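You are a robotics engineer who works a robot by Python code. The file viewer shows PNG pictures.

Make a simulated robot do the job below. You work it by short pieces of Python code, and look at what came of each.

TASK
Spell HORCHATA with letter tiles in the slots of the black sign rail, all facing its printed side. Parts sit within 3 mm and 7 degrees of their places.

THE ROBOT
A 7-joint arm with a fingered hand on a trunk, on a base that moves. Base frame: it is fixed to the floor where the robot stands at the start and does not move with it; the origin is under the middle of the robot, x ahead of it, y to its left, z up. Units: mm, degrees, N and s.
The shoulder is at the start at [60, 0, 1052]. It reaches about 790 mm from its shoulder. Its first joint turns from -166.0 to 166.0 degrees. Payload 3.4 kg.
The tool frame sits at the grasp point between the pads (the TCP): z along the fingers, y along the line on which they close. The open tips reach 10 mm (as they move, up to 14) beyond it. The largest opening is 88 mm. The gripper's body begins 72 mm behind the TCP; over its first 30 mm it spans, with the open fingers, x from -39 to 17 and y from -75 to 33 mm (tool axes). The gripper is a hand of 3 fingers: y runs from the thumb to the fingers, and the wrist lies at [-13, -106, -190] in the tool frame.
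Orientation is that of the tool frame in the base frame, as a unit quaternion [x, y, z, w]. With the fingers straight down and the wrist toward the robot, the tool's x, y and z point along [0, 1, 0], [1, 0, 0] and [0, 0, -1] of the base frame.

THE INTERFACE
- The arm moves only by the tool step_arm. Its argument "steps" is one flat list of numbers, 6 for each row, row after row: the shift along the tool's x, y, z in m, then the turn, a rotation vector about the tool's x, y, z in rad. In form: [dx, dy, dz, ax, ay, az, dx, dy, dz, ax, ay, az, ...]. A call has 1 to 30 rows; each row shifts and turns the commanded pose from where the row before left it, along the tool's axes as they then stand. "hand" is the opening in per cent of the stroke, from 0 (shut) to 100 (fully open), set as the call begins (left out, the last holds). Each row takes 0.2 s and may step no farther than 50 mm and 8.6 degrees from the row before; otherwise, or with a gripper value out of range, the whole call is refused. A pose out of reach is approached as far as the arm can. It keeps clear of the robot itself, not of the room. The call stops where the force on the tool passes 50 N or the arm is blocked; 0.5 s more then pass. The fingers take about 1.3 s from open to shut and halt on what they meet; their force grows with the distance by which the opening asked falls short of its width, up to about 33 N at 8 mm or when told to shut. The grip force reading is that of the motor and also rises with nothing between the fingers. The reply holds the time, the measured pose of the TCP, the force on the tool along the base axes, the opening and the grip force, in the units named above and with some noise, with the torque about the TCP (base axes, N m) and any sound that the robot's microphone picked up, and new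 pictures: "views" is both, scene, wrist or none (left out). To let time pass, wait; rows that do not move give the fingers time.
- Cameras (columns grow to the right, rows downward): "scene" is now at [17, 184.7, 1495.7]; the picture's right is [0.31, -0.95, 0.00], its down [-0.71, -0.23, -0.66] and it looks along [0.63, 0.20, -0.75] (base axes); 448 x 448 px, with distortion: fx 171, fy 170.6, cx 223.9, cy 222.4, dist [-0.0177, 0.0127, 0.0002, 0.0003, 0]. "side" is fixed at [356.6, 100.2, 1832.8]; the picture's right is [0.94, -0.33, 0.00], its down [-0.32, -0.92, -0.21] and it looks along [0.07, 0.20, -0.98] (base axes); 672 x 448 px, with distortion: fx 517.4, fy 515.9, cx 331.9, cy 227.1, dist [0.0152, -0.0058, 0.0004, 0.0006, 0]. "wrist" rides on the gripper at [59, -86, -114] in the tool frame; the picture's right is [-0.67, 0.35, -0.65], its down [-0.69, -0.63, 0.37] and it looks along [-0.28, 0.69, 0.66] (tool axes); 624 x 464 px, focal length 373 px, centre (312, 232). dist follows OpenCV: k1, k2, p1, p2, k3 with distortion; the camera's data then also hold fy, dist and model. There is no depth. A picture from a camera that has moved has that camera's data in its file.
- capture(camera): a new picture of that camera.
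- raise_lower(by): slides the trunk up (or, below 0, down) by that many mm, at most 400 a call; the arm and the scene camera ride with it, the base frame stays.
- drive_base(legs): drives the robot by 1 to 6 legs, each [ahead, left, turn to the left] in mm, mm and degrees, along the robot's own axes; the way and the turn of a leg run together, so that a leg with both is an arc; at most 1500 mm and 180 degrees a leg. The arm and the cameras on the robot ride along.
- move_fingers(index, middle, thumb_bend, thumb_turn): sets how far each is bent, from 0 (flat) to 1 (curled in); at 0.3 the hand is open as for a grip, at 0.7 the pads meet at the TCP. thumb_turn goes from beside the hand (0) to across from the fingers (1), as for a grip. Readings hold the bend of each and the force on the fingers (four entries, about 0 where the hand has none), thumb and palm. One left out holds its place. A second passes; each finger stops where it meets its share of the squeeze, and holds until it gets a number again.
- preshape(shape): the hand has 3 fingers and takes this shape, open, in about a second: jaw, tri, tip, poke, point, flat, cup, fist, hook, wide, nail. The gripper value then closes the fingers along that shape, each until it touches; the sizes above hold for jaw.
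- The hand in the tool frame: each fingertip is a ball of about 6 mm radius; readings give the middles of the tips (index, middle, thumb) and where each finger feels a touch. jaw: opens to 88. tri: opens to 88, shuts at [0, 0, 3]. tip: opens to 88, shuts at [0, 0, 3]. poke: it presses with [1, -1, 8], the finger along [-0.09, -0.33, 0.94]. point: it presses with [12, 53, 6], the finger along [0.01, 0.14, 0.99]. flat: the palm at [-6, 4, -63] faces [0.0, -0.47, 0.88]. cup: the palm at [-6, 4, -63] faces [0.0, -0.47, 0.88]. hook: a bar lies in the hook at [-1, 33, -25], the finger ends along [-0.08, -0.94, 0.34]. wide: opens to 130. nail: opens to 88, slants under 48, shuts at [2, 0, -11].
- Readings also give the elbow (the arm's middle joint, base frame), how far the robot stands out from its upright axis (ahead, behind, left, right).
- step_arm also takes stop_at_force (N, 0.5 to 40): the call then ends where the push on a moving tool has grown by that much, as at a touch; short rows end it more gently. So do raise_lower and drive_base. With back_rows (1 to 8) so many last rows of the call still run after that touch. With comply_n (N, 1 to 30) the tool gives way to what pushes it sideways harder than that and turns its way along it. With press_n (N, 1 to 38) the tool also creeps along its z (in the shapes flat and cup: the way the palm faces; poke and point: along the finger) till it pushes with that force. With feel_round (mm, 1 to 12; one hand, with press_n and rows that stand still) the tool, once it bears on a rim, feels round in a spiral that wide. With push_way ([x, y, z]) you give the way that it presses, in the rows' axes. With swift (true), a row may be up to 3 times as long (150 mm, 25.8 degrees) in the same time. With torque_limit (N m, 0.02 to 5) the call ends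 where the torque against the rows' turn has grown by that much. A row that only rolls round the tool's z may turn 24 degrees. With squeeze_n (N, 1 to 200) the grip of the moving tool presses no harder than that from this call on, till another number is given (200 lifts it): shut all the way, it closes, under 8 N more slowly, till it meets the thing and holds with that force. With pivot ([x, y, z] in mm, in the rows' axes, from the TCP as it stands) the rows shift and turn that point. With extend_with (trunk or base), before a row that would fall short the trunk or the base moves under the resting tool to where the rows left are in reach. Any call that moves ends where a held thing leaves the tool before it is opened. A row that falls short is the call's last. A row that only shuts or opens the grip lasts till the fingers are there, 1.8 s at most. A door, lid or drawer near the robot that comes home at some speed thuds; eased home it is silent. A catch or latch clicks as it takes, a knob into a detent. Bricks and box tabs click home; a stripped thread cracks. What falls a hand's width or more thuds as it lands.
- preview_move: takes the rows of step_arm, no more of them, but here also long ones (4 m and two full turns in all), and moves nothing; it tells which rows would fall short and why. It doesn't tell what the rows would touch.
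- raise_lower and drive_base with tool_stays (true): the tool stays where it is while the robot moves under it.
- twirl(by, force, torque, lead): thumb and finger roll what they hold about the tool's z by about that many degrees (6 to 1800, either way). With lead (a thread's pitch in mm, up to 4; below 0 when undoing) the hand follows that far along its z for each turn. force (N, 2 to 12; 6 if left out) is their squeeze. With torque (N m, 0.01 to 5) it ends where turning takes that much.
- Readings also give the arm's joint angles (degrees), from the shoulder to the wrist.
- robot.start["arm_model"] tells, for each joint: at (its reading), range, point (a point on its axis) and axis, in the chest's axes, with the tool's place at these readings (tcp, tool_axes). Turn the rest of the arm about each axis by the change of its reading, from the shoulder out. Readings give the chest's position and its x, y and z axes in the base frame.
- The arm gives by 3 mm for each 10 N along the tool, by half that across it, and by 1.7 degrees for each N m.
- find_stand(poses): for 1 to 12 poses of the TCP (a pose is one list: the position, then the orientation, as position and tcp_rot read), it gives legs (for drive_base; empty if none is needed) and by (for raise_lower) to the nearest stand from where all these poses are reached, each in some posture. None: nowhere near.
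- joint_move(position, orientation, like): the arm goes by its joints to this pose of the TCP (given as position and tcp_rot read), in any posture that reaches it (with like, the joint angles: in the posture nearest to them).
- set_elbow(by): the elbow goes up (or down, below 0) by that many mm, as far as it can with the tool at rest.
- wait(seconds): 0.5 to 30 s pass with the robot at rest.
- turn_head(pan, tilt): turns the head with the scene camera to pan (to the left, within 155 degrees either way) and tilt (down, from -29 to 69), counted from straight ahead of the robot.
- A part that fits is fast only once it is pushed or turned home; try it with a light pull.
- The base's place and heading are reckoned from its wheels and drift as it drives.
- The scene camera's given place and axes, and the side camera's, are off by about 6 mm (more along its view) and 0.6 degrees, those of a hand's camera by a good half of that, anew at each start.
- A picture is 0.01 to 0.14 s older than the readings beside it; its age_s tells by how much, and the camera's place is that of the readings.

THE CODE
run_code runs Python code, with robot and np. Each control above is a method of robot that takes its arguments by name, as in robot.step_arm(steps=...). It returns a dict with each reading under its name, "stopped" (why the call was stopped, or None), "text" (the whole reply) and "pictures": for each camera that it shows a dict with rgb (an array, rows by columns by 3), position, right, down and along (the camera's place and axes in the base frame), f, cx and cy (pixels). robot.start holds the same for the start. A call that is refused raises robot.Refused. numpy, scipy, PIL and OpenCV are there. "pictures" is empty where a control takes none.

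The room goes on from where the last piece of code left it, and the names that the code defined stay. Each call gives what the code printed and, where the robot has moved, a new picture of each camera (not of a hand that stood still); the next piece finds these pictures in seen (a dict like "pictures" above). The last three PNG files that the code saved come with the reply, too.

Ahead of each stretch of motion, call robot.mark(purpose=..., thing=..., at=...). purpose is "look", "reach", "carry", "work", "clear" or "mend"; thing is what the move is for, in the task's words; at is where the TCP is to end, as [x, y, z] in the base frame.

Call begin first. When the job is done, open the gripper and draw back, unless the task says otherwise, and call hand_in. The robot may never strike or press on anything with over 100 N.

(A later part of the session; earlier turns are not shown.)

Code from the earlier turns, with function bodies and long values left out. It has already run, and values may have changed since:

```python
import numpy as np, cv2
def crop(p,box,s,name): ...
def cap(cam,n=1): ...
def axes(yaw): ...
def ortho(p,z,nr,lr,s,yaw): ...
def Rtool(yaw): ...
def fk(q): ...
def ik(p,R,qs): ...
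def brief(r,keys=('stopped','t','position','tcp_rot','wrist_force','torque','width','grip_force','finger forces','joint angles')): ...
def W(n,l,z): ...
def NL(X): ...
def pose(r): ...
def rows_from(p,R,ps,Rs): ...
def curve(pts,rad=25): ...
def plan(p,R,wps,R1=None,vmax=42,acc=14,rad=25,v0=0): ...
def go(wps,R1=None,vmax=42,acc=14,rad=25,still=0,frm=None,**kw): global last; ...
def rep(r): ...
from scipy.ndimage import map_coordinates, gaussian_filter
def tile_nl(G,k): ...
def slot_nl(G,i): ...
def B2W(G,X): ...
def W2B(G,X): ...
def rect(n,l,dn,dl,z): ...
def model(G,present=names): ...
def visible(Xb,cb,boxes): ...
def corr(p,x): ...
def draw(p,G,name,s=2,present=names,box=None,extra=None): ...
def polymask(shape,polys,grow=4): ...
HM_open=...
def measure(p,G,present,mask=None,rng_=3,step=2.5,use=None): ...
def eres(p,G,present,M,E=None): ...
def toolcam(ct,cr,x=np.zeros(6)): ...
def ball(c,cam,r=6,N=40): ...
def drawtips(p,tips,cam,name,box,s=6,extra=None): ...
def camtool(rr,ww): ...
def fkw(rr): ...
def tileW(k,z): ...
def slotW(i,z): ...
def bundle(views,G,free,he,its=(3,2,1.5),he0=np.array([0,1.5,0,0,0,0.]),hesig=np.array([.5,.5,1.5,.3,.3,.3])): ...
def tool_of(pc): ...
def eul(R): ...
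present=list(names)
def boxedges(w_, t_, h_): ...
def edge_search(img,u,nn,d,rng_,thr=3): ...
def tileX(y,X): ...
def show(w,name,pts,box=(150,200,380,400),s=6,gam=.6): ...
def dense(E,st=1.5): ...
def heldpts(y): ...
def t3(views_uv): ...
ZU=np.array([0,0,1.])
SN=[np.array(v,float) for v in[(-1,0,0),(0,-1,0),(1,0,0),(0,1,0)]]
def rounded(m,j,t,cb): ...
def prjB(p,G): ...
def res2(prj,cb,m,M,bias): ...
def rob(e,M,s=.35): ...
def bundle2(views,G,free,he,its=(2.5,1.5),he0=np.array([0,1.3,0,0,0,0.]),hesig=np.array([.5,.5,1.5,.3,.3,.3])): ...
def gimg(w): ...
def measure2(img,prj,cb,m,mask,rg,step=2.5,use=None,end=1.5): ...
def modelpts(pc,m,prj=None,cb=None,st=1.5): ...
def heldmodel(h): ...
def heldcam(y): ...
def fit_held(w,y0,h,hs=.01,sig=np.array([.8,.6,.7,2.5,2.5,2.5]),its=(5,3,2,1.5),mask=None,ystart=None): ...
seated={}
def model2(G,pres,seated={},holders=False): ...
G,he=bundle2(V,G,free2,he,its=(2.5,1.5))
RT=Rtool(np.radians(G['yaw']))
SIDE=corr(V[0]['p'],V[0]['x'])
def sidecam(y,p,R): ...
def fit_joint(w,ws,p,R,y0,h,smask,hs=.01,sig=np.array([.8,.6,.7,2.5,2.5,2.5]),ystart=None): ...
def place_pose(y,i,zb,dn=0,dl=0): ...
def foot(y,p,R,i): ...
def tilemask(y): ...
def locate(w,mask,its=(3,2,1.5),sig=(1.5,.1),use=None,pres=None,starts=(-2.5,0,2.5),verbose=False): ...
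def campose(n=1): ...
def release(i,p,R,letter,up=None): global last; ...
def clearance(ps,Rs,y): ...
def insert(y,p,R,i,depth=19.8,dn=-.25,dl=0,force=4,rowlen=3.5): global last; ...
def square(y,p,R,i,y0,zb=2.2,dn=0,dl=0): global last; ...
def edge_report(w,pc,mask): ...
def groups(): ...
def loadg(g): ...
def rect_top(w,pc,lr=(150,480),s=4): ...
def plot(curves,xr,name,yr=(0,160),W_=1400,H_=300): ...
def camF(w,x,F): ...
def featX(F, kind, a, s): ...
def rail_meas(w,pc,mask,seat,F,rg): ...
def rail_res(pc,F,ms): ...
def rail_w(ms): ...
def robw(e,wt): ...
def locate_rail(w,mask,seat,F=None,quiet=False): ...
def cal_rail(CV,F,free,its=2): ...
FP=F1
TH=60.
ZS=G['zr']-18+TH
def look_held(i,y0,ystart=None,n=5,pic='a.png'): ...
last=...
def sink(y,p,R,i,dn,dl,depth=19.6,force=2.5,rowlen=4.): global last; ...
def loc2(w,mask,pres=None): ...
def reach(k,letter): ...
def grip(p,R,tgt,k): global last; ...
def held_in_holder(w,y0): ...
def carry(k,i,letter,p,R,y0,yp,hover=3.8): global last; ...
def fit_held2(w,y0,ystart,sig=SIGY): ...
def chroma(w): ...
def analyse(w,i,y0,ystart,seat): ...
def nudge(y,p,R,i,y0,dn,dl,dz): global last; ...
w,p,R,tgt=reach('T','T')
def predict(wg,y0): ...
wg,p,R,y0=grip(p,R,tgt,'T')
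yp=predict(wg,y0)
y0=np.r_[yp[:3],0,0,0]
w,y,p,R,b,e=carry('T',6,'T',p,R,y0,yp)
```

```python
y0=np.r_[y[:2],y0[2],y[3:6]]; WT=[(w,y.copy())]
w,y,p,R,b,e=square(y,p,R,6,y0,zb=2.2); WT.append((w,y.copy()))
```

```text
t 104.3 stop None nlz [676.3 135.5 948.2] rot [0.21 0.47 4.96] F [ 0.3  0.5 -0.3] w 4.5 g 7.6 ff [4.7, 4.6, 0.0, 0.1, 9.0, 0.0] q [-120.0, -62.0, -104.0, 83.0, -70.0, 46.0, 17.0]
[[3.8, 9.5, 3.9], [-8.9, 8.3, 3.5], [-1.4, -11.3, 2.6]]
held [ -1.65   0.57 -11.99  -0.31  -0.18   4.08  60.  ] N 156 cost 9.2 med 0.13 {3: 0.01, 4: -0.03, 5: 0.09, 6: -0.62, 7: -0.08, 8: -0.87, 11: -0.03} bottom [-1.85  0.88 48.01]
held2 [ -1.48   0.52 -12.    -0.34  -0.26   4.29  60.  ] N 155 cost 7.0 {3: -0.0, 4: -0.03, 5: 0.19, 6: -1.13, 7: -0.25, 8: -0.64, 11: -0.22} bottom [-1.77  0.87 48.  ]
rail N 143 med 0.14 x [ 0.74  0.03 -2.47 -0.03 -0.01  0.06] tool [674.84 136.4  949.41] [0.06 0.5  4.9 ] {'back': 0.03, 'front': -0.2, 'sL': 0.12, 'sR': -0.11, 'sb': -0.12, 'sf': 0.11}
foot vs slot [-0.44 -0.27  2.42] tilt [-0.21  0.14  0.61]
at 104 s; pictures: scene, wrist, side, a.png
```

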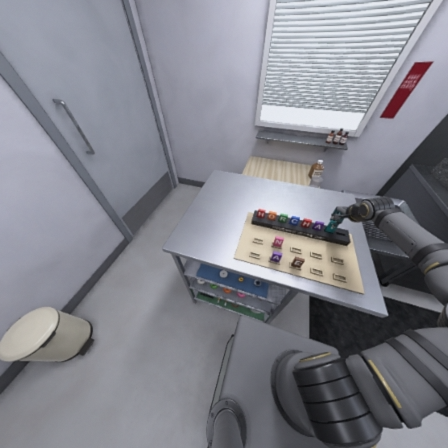

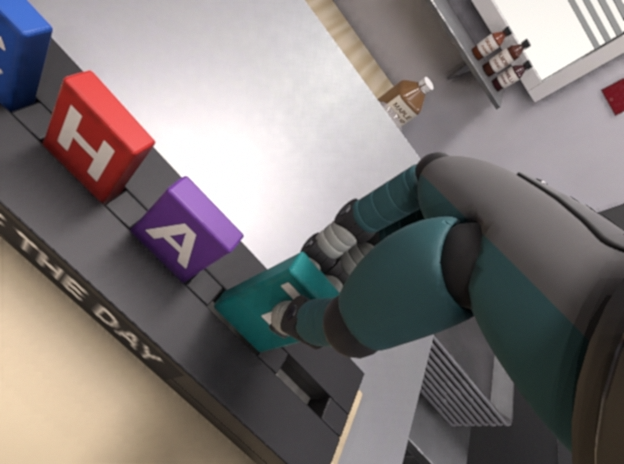

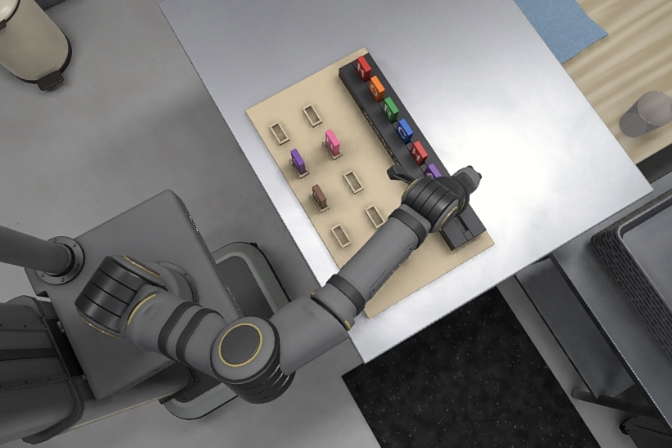

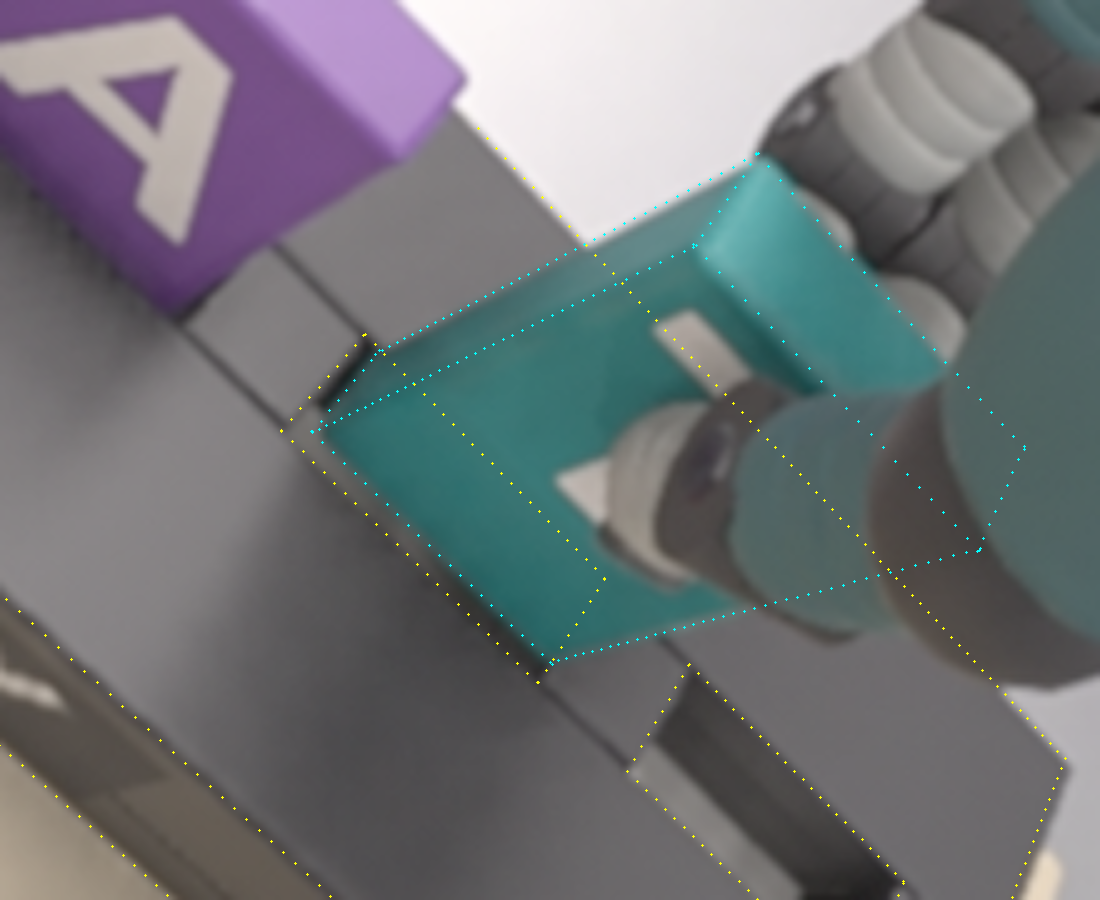

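```python
p,R,b=sink(y,p,R,6,.4,.15)
```

```text
t 106.4 stop None nlz [676.5 138.5 928.1] rot [0.03 0.32 4.8 ] F [-0.6  0.1  1.5] w 4.5 g 7.4 ff [4.7, 4.6, 0.1, 0.1, 9.2, 0.0] q [-120.0, -63.0, -106.0, 85.0, -72.0, 43.0, 18.0]
[[3.8, 9.5, 3.9], [-8.9, 8.3, 3.5], [-1.4, -11.3, 2.6]]
rail N 135 med 0.15 x [ 0.37  1.04 -1.75 -0.04 -0.    0.06] tool [674.81 136.71 929.34] [0.01 0.37 4.79] {'back': 0.14, 'front': -0.1, 'sL': 0.27, 'sR': -0.1, 'sb': -0.09, 'sf': 0.09}
foot vs slot [ -0.36  -0.   -17.64] tilt [-0.25  0.02  0.51]
at 106 s; pictures: scene, wrist, side, a.png
```

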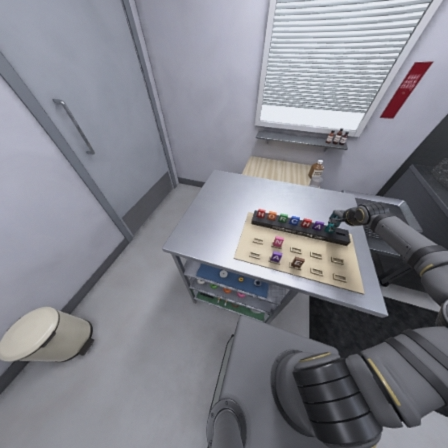

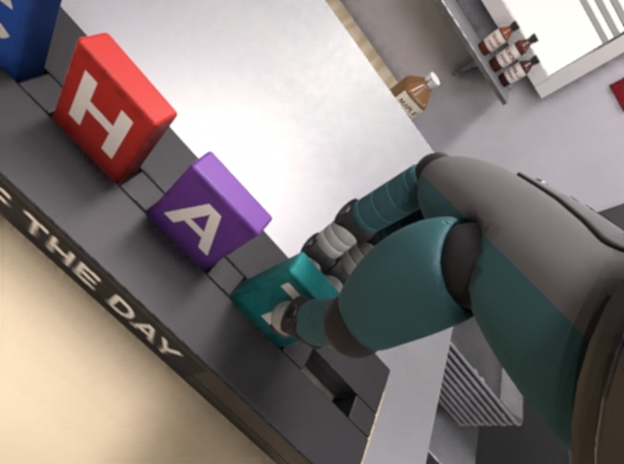

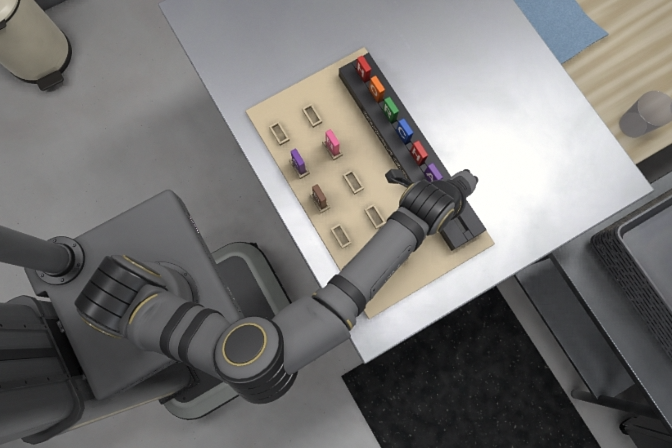

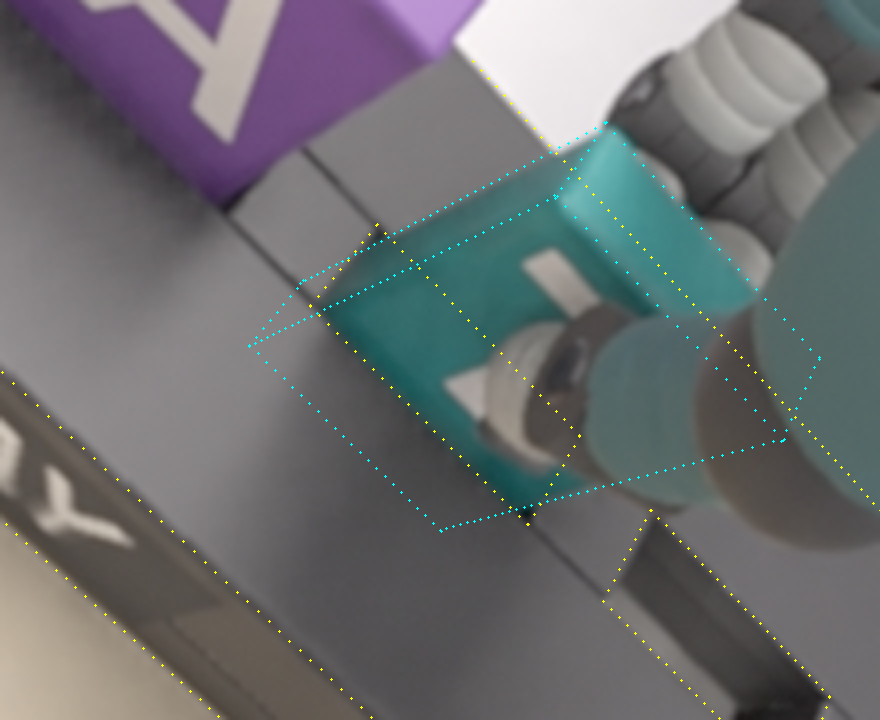

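```python
def end_pts(w,pc,mask,off,rg=3.):
    from scipy.ndimage import gaussian_filter1d as g1
    gray=w['gray']; prj=prjB(pc,G); out=[]
    for a in np.arange(-31,31.1,2.):
        Xi=np.array([G['nr']+a,G['lr']-3.5*FP['sp']+off,G['zr']]); t=np.arange(-rg-.5,rg+.51,.1); u=prj(Xi+t[:,None]*[0,1,0])
        if not((u>2).all() and (u[:,0]<621).all() and (u[:,1]<461).all()) or mask[u[:,1].astype(int),u[:,0].astype(int)].any(): continue
        v=np.log(map_coordinates(gray,[u[:,1],u[:,0]],order=1)+10)*60; sc_=-g1(v,2.5,order=1,mode='nearest')*10; i=5+np.argmax(sc_[5:-5])
        if i<=5 or i>=len(t)-6 or sc_[i]<5: continue
        tt=t[i]+.05*(sc_[i-1]-sc_[i+1])/(sc_[i-1]-2*sc_[i]+sc_[i+1]); um,u2=prj(np.array([Xi+[0,tt,0],Xi+[1,tt,0]])); d=(u2-um)/np.linalg.norm(u2-um)
        out.append((a,off+tt,um,np.array([-d[1],d[0]])))
    return out
offs=[]
for w_,y_ in WT:
    pc=locate_rail(w_,tilemask(y_),list(seated),quiet=True)[0]; o=end_pts(w_,pc,tilemask(y_),-33); offs+=[q[1] for q in o]; print(np.round([q[1] for q in o],2))
FP['eR']=float(np.median(offs)); print(FP['eR'])
_featX=featX; _rail_meas=rail_meas
def featX(F,kind,a,s): return np.array([G['nr']+a,G['lr']-3.5*F['sp']+F['eR'],G['zr']]) if kind=='eR' else _featX(F,kind,a,s)
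def rail_meas(w,pc,mask,seat,F,rg):
    ms=_rail_meas(w,pc,mask,seat,F,rg); return ms+[(('eR',a,7),um,nn) for a,_,um,nn in end_pts(w,pc,mask,F['eR'],rg*1.3)]
release(6,p,R,'T')
w,p,R,tgt=reach('A1','A')
```

```text
[-34.14 -34.13 -34.11 -34.33 -34.22 -34.25 -34.33 -34.26 -33.68 -34.28 -34.2  -34.3  -34.18 -34.31 -33.72 -33.8  -33.93 -33.92 -34.02 -34.02 -34.09 -34.15 -34.2  -33.83
 -34.3  -34.04 -34.12 -34.27]
[-34.23 -34.4  -34.29 -34.25 -34.35 -33.42 -34.19 -34.26 -34.18 -34.12 -33.98 -34.31 -33.96 -34.08 -33.94 -33.88 -34.31 -34.21 -34.1  -34.02 -34.31 -34.2  -34.25 -34.39
 -34.27]
-34.18872955795377
t 109.3 stop None nlz [675.2 136.5 963.5] rot [0.12 0.4  4.96] F [ 0.1 -0.6  0.2] w 39.3 g 0.1 ff [0.0, 0.1, 0.0, 0.0, 0.0, 0.0] q [-120.0, -61.0, -102.0, 82.0, -68.0, 47.0, 16.0]
t 112.1 stop None nlz [474.9 343.  918.7] rot [ 0.4  -0.12  0.15] F [ 1.1  0.6 -0.7] w 39.3 g 0.1 ff [0.1, 0.0, 0.1, 0.0, 0.0, 0.0] q [-104.0, -14.0, -81.0, 139.0, -79.0, 25.0, 88.0]
locate N 487 med 0.19 x [2.95 0.76 1.3  0.16 0.05 0.12] tool [476.85 341.1  919.05] [ 0.29 -0.04  0.13]
to go [ 0.21 -0.43 -2.23]
at 112 s; pictures: scene, wrist, side, a.png
```

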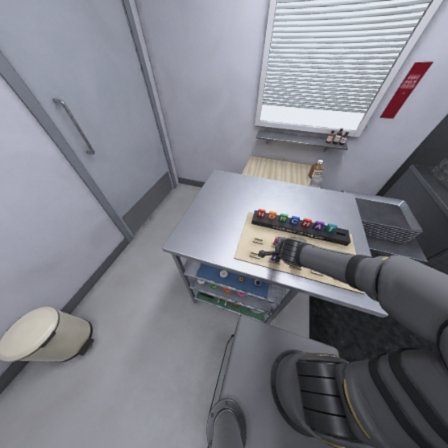

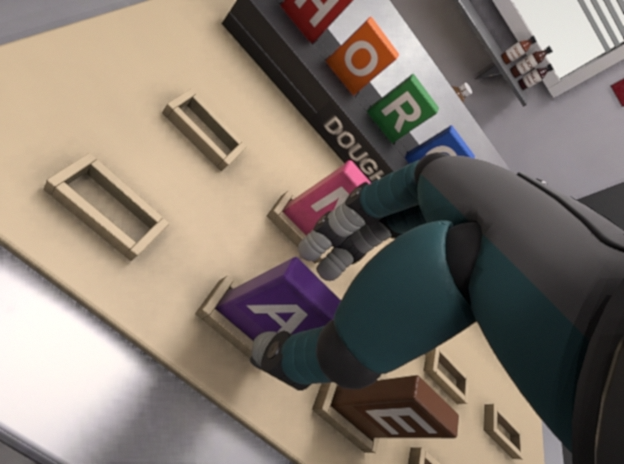

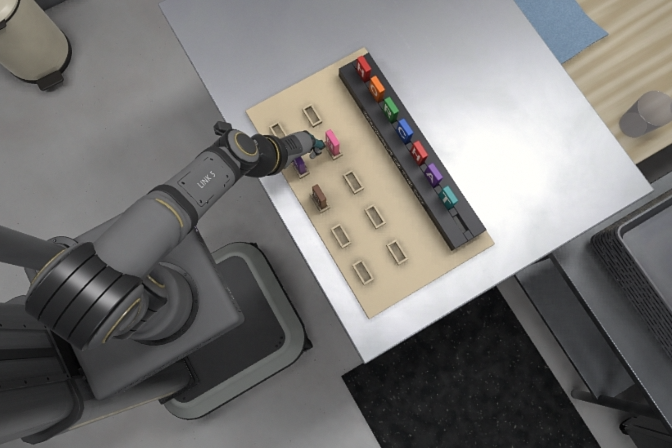

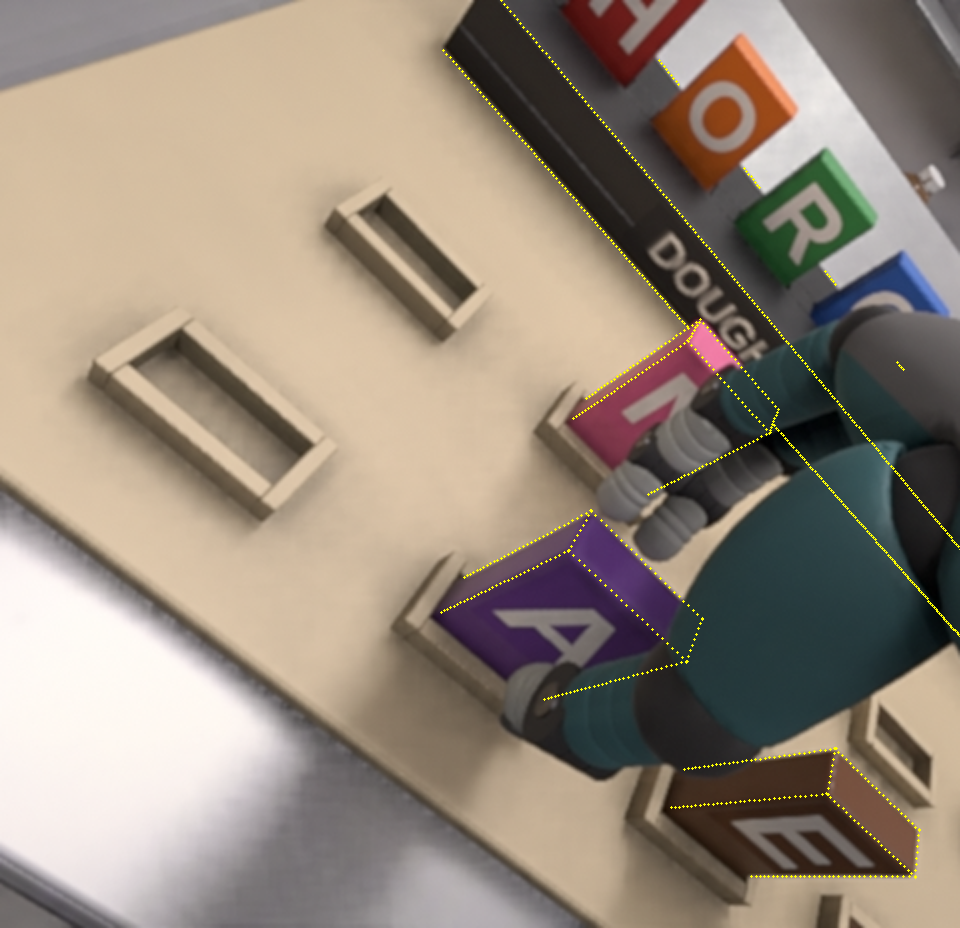

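```python
wg,p,R,y0=grip(p,R,tgt,'A1')
assert 1<last['width']<11
yp=predict(wg,y0); y0=np.r_[yp[:3],0,0,0]
w,y,p,R,b,e=carry('A1',7,'A',p,R,y0,yp,hover=4.5)
```

```text
t 113.9 stop None nlz [477.3 341.6 916.7] rot [ 0.4  -0.12  0.15] F [0.  0.  0.6] w 7.8 g 8.5 ff [3.1, 1.6, 0.1, 0.0, 4.7, 0.0] q [-106.0, -13.0, -83.0, 139.0, -79.0, 24.0, 88.0]
locate N 473 med 0.18 x [-0.16 -0.06 -0.57  0.09 -0.   -0.03] tool [477.56 340.8  916.8 ] [ 0.23 -0.03  0.  ]
y0 [ -1.37  -0.79 -12.03   0.     0.     0.  ] z expected 916.82 [[5.5, 5.2, 2.3], [-8.6, 6.2, 3.3], [0.1, -13.8, 2.2]]
predict [ -1.37  -2.55 -12.02   0.3   -1.1   -1.4   60.  ]
foot height 938 clear [14.9  4.5] rows 13 first rows [[0.0, 0.0, 6.2], [0.0, 0.0, 24.7]]
t 117.0 stop None nlz [679.1  85.3 950.1] rot [ 1.29 -0.13 -1.48] F [-0.3 -0.8  0. ] w 6.8 g 8.2 ff [5.1, 2.9, 0.1, 0.0, 8.0, 0.0] q [-118.0, -63.0, -104.0, 79.0, -70.0, 47.0, 17.0]
[[6.0, 6.2, 3.2], [-8.5, 6.0, 3.0], [0.1, -13.8, 2.2]]
held [ -1.7   -1.68 -12.05  -0.05   0.58  -0.31  60.  ] N 152 cost 12.9 med 0.25 {3: 0.09, 4: 0.02, 5: 0.17, 6: -0.72, 7: -0.23, 8: -1.08, 9: 0.46, 11: -0.01} bottom [-1.09 -1.62 47.95]
held2 [ -1.31  -1.7  -12.06  -0.04   0.32  -0.29  60.  ] N 149 cost 10.6 {3: 0.02, 4: -0.01, 5: 0.29, 6: -1.64, 7: -0.35, 8: -0.34, 9: 0.6, 11: -0.17} bottom [-0.98 -1.66 47.94]
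rail N 121 med 0.11 x [-0.36  0.53 -1.32 -0.01 -0.02  0.08] tool [678.13  85.99 951.03] [ 1.24 -0.11 -1.48] {'back': -0.06, 'eR': -0.04, 'front': -0.08, 'sb': -0.13, 'sf': 0.16}
foot vs slot [0.68 0.96 4.1 ] tilt [ 1.56 -0.16 -1.19]
at 117 s; pictures: scene, wrist, side, a.png
```

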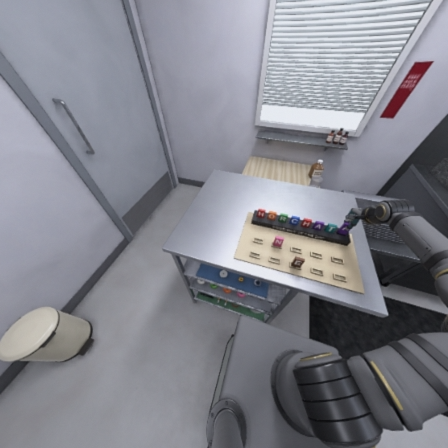

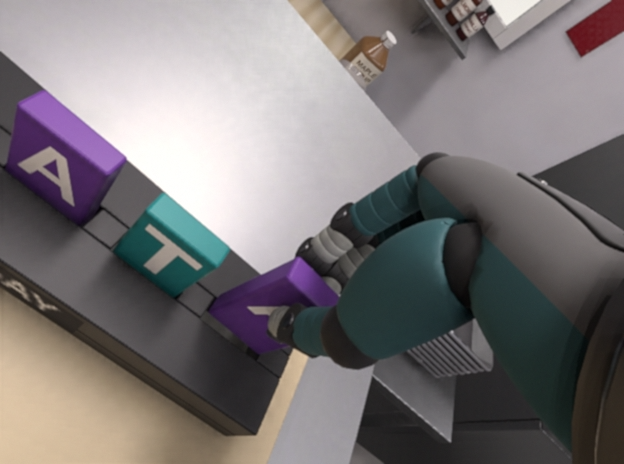

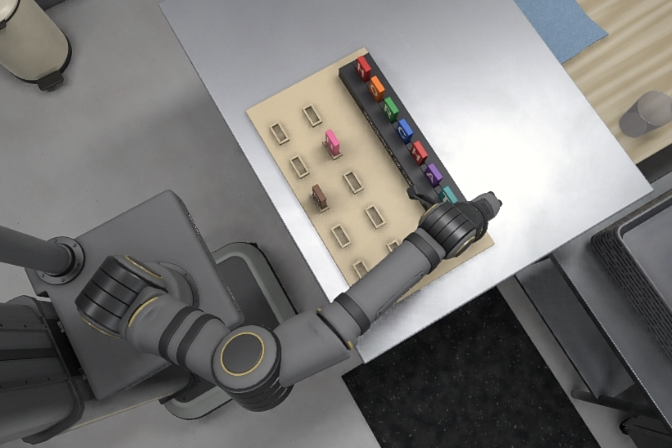

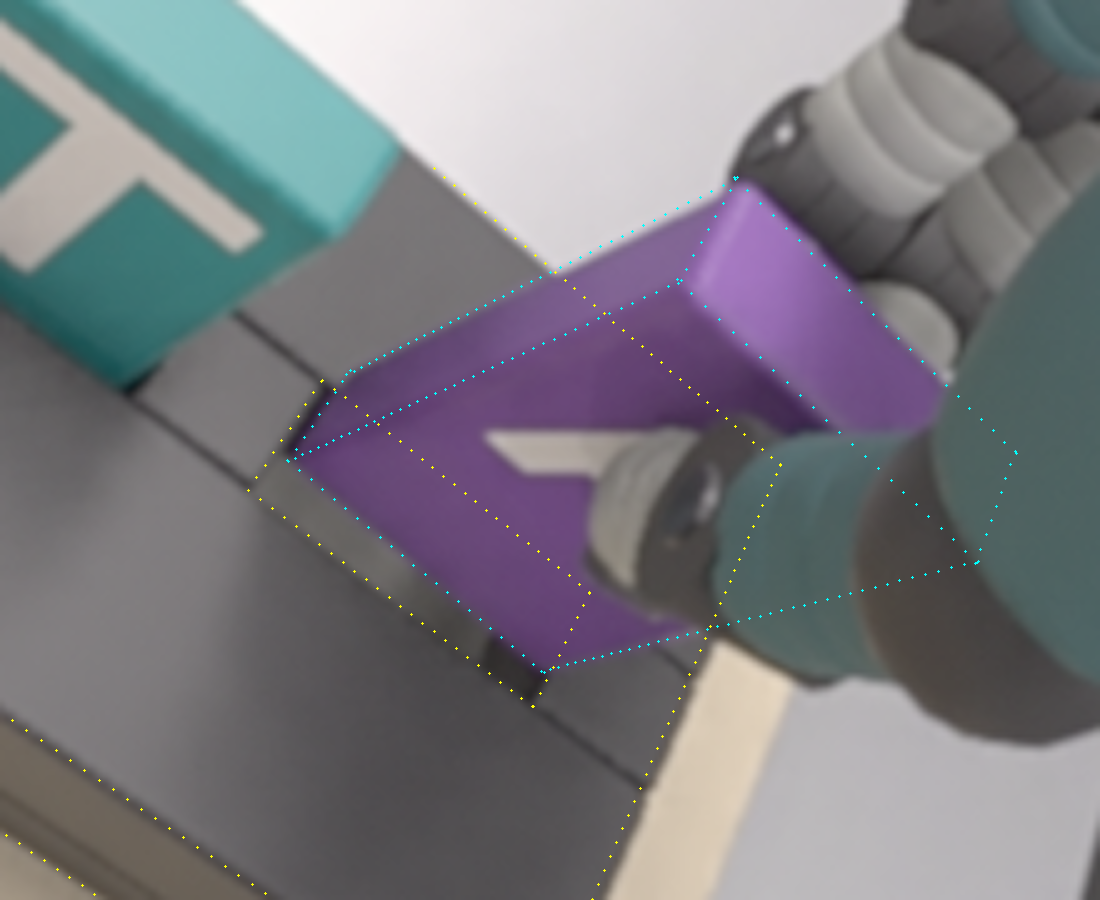

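```python
y0=np.r_[y[:2],y0[2],y[3:6]]
w,y,p,R,b,e=square(y,p,R,7,y0,zb=2.1,dl=.2)
```

```text
t 117.7 stop None nlz [678.4  87.2 948.8] rot [-0.5  -0.11 -0.59] F [-0.1  0.2 -1. ] w 6.8 g 7.9 ff [5.2, 2.9, 0.1, 0.1, 8.0, 0.0] q [-118.0, -63.0, -104.0, 80.0, -71.0, 46.0, 17.0]
[[6.0, 6.2, 3.2], [-8.5, 6.0, 3.0], [0.1, -13.8, 2.2]]
held [ -1.72  -1.6  -12.04   0.04   0.59  -0.61  60.  ] N 153 cost 13.6 med 0.26 {3: 0.1, 4: 0.02, 5: 0.2, 6: -0.78, 7: -0.13, 8: -1.26, 9: 0.48, 11: -0.1} bottom [-1.1  -1.64 47.95]
held2 [ -1.3   -1.62 -12.05   0.01   0.2   -0.49  60.  ] N 150 cost 11.7 {3: -0.01, 4: -0.05, 5: 0.29, 6: -1.69, 7: -0.14, 8: -0.4, 9: 0.63, 11: -0.28} bottom [-1.09 -1.63 47.95]
rail N 118 med 0.12 x [ 0.66  1.48 -1.89  0.05 -0.03 -0.01] tool [677.57  86.68 949.28] [-0.45 -0.25 -0.63] {'back': -0.05, 'eR': -0.02, 'front': -0.11, 'sb': -0.14, 'sf': 0.16}
foot vs slot [0.27 0.1  2.36] tilt [-0.25 -0.24 -0.14]
at 118 s; pictures: scene, wrist, side, a.png
```

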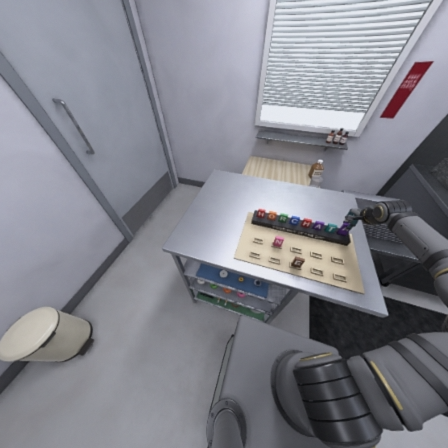

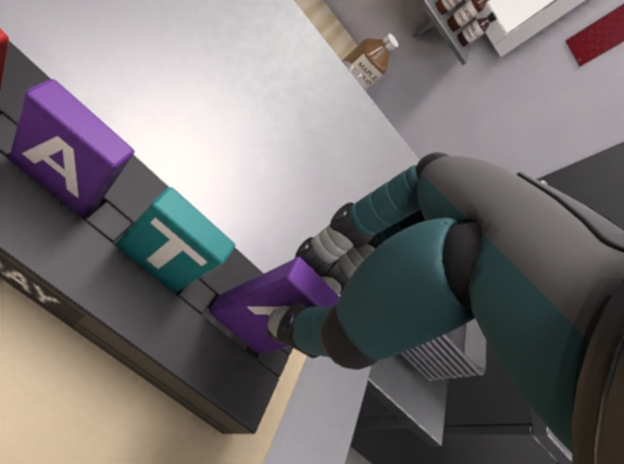

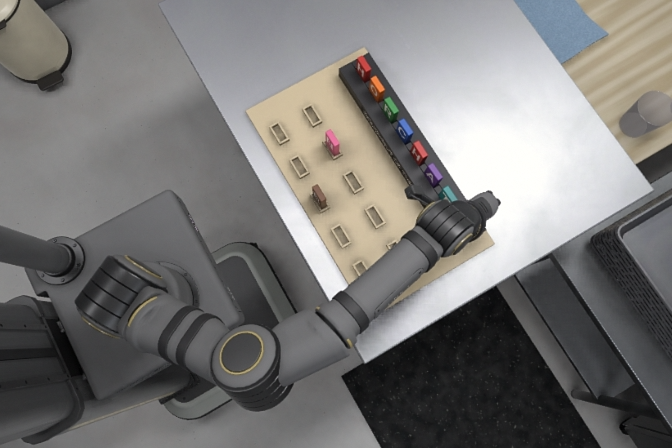

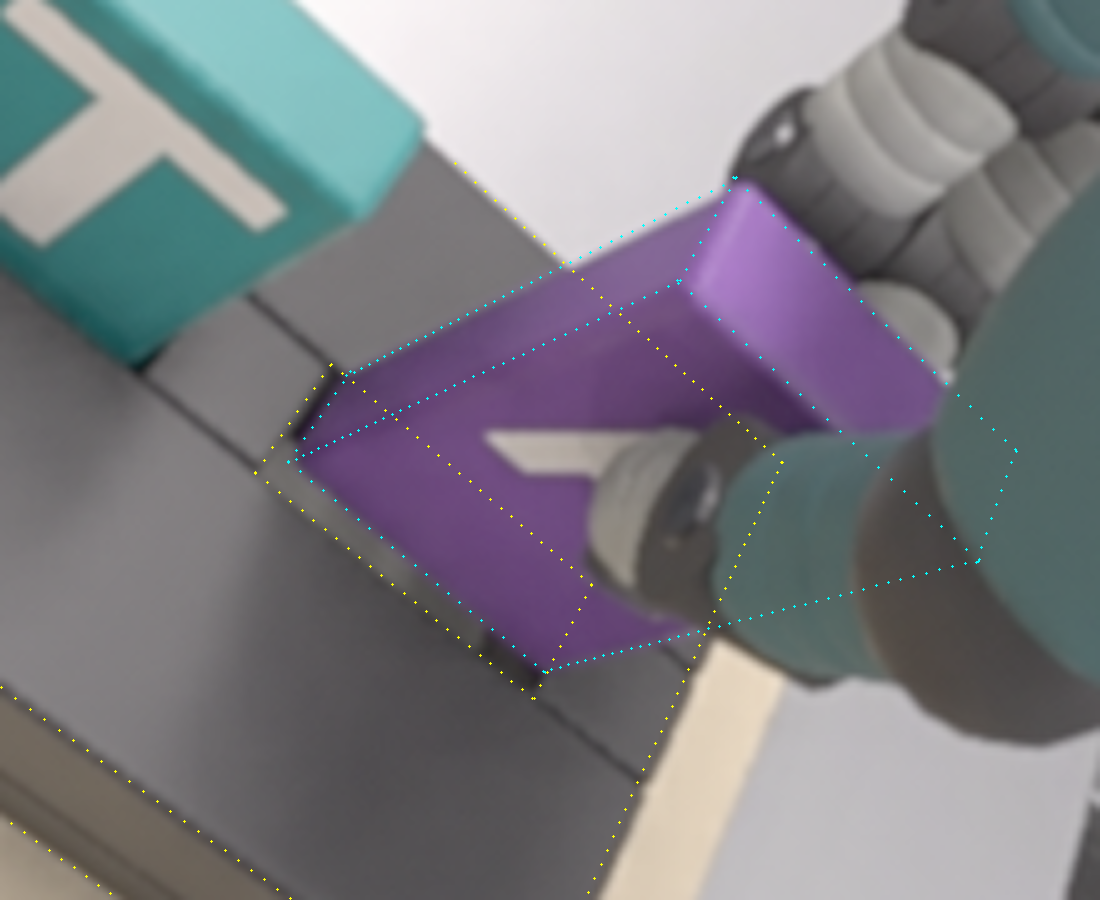

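```python
p,R,b=sink(y,p,R,7,-.15,-.15)
```

```text
t 120.4 stop stopped in row 9: the force on the tool changed by as much as was asked; the commanded pose now lies on the row's line, as far along as the tool got nlz [678.1  86.4 925.8] rot [-0.5  -0.11 -0.59] F [0.6 0.1 1.8] w 6.9 g 7.8 ff [5.7, 3.4, 0.0, 0.1, 8.0, 0.0] q [-118.0, -64.0, -106.0, 81.0, -73.0, 44.0, 18.0]
[[6.0, 6.2, 3.2], [-8.5, 6.0, 3.0], [0.1, -13.8, 2.2]]
rail N 110 med 0.11 x [-0.66  1.28 -2.06  0.02 -0.    0.02] tool [676.71  86.6  928.18] [-0.53 -0.32 -0.56] {'back': 0.02, 'eR': 0.01, 'front': -0.06, 'sb': -0.15, 'sf': 0.21}
foot vs slot [ -0.54  -0.05 -18.75] tilt [-0.33 -0.31 -0.07]
at 120 s; pictures: scene, wrist, side, a.png
```

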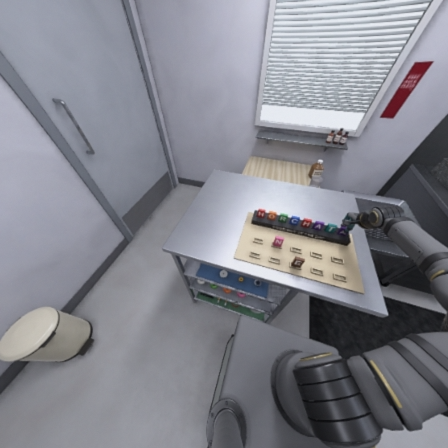

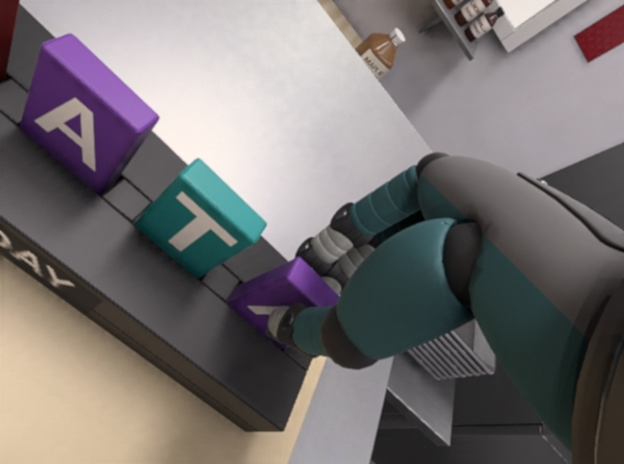

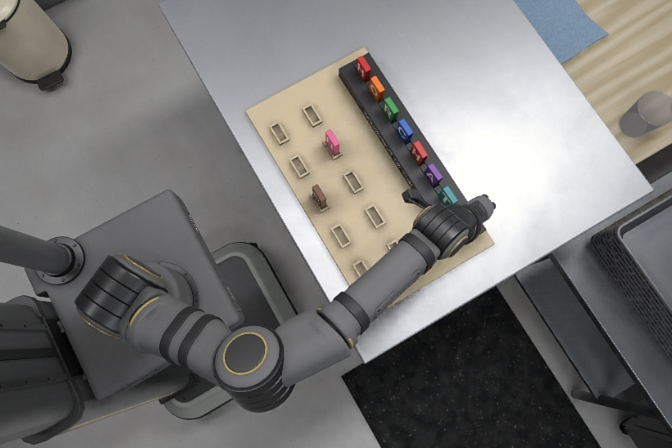

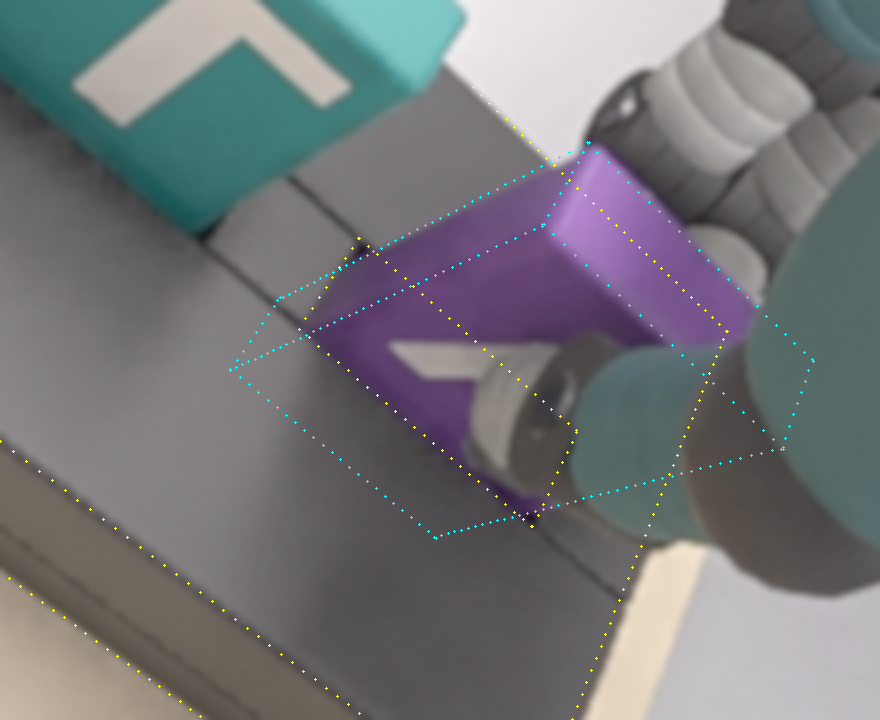

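```python
end=W(480,105,1070)
robot.mark(purpose='clear',thing='letter tile A',at=end.round().tolist())
ps,Rs=plan(p,R,[np.r_[p[:2],1010],end],RT,44,14,40)
last=robot.step_arm(steps=[0.]*12+rows_from(p,R,ps,Rs),hand=100); rep(last); seated[7]=ZS
Z={c:cap(c,6) for c in ['scene','side','wrist']}
def seatmodel():
    E=[];N=[]
    for s in range(8):
        for i,e in enumerate(rect(*slot_nl(G,s),G['tt'],G['tw'],ZS)): E+=[e,(e[0],(e[0][0],e[0][1],G['zr']))]; N+=[(SN[i],ZU),(SN[i],SN[i-1])]
    return dict(E=np.array(E,float),N=np.array(N),r=np.full(len(E),.6),tags=['t%d'%(j//8) for j in range(len(E))],bx=np.array([(*slot_nl(G,s),G['tt'],G['tw'],G['zr'],ZS) for s in range(8)]))
show(Z['side'],'a.png',[(modelpts(SIDE,seatmodel(),st=4),(255,255,0)),(modelpts(SIDE,model2(G,present,seated),st=4),(0,255,255))],box=(290,40,500,260),s=5,gam=.9)
crop(Z['scene'],(235,195,375,295),8,'b.png')
pc,p,R=loc2(Z['wrist'],HM_open); show(Z['wrist'],'c.png',[(modelpts(pc,seatmodel(),st=3),(255,255,0))],box=(0,0,420,300),s=3,gam=.9)
```

```text
t 128.7 stop None nlz [ 481.9  103.8 1070.3] rot [-0.15  0.18  0.31] F [ 0.4 -0.5 -1.4] w 79.4 g 0.0 ff [0.0, 0.1, 0.0, 0.0, 0.0, 0.0] q [-66.0, -53.0, -63.0, 117.0, -55.0, 58.0, 16.0]
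locate N 325 med 0.08 x [-0.49  0.84 -0.89 -0.04 -0.03 -0.01] tool [ 482.1   104.58 1069.43] [-0.15  0.19  0.32]
at 138 s; pictures: scene, wrist, side, a.png, b.png, c.png
```

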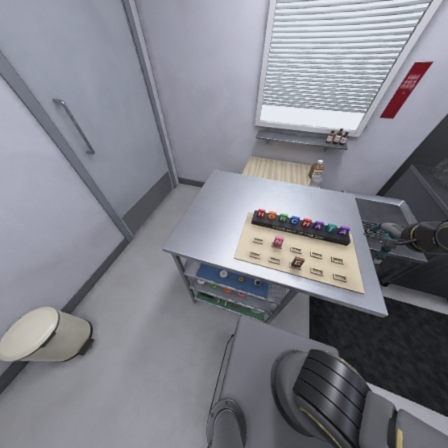

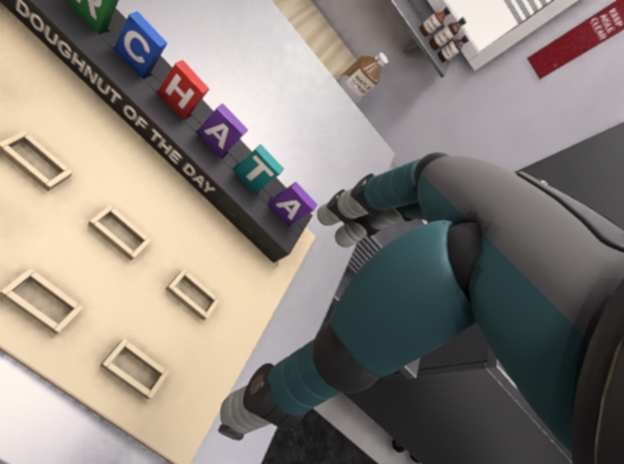

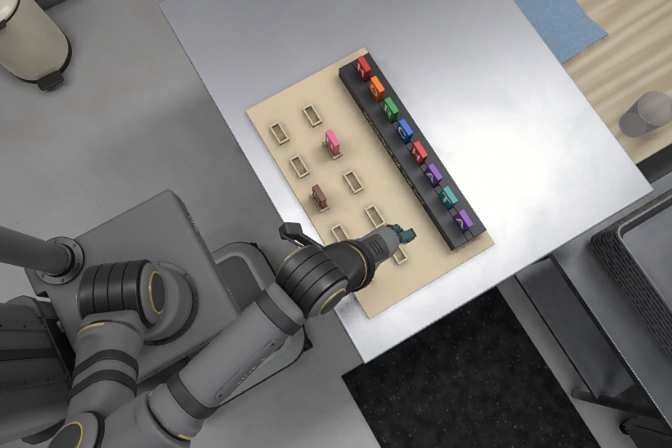

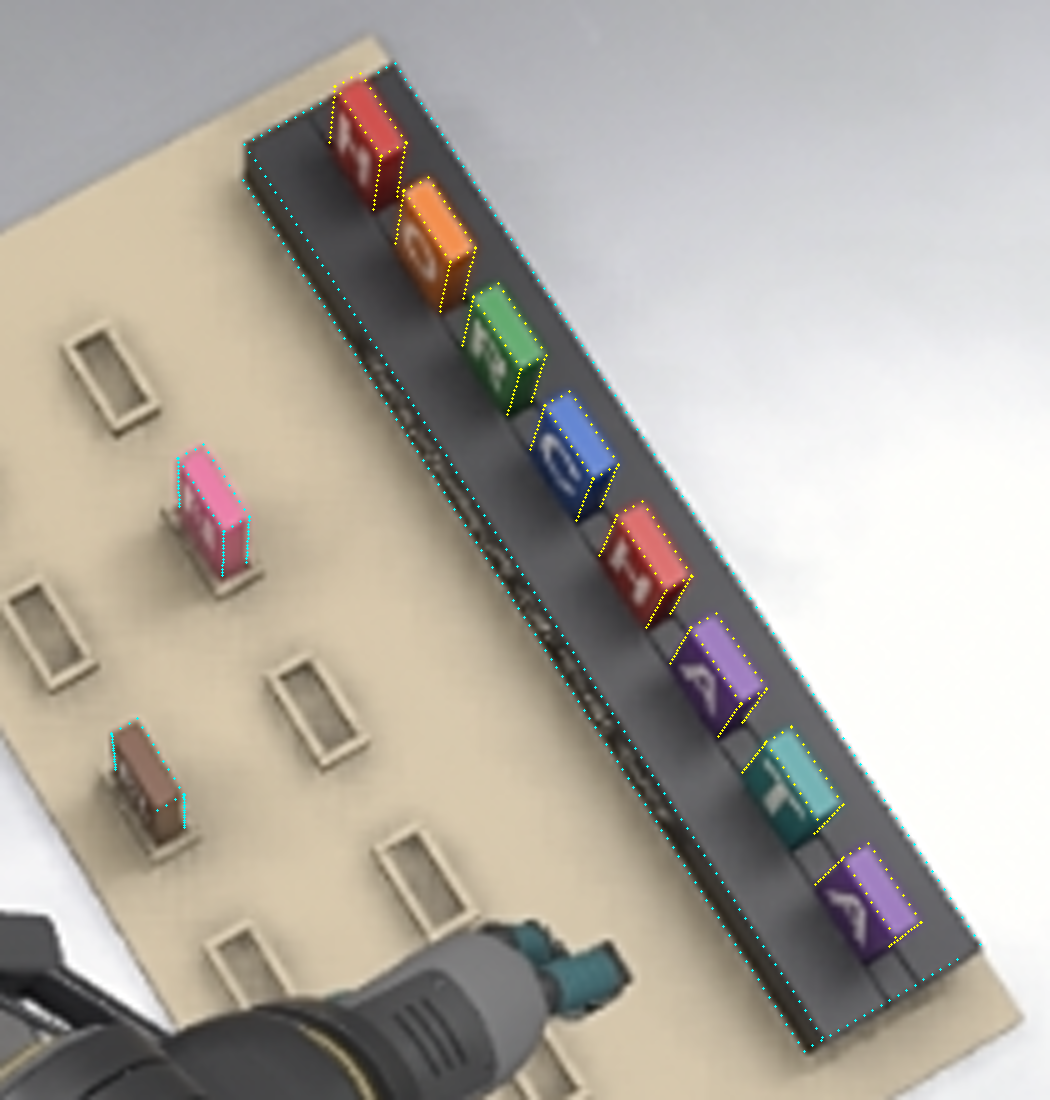

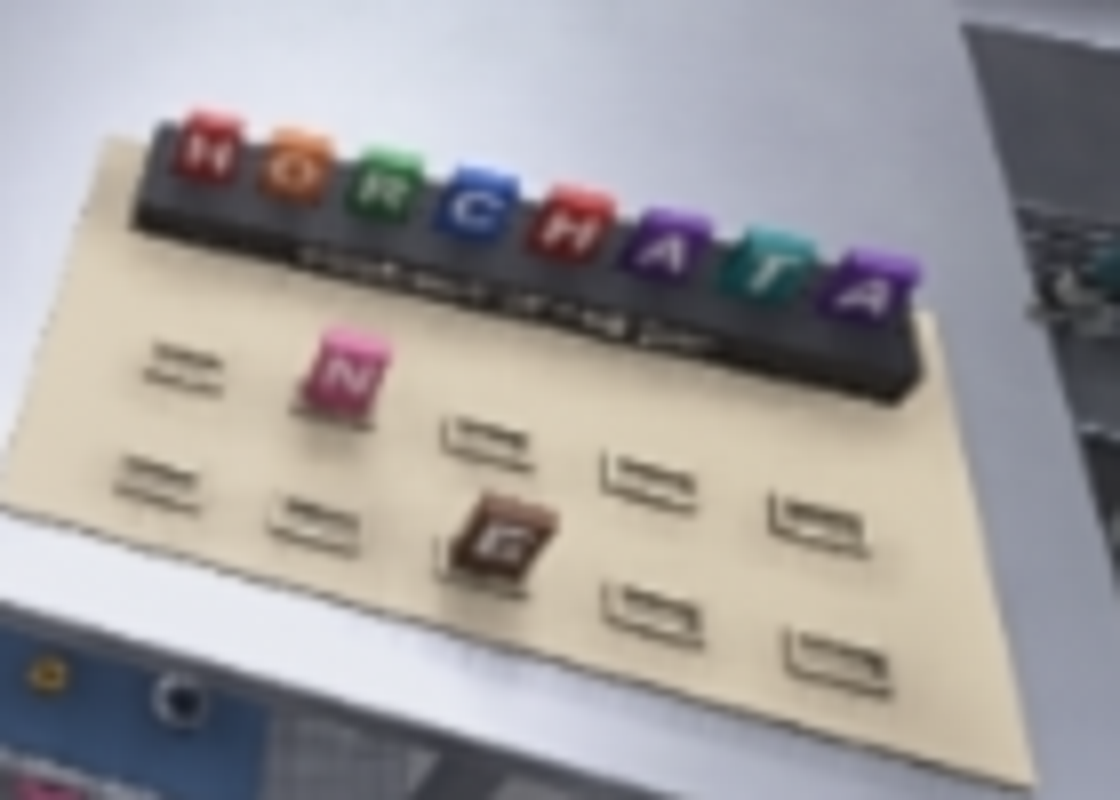

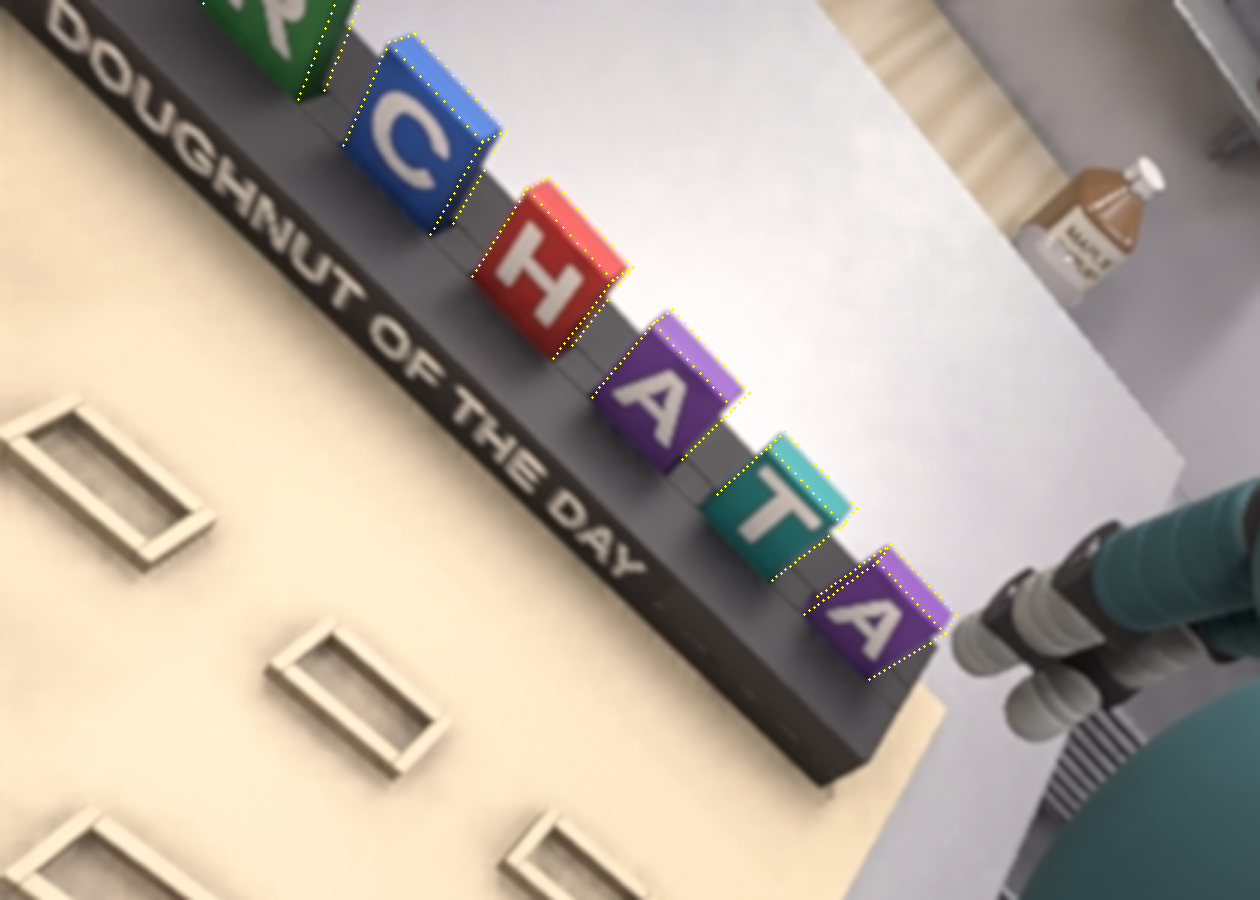

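Request:
hand_in()

```text
Handed in.
```

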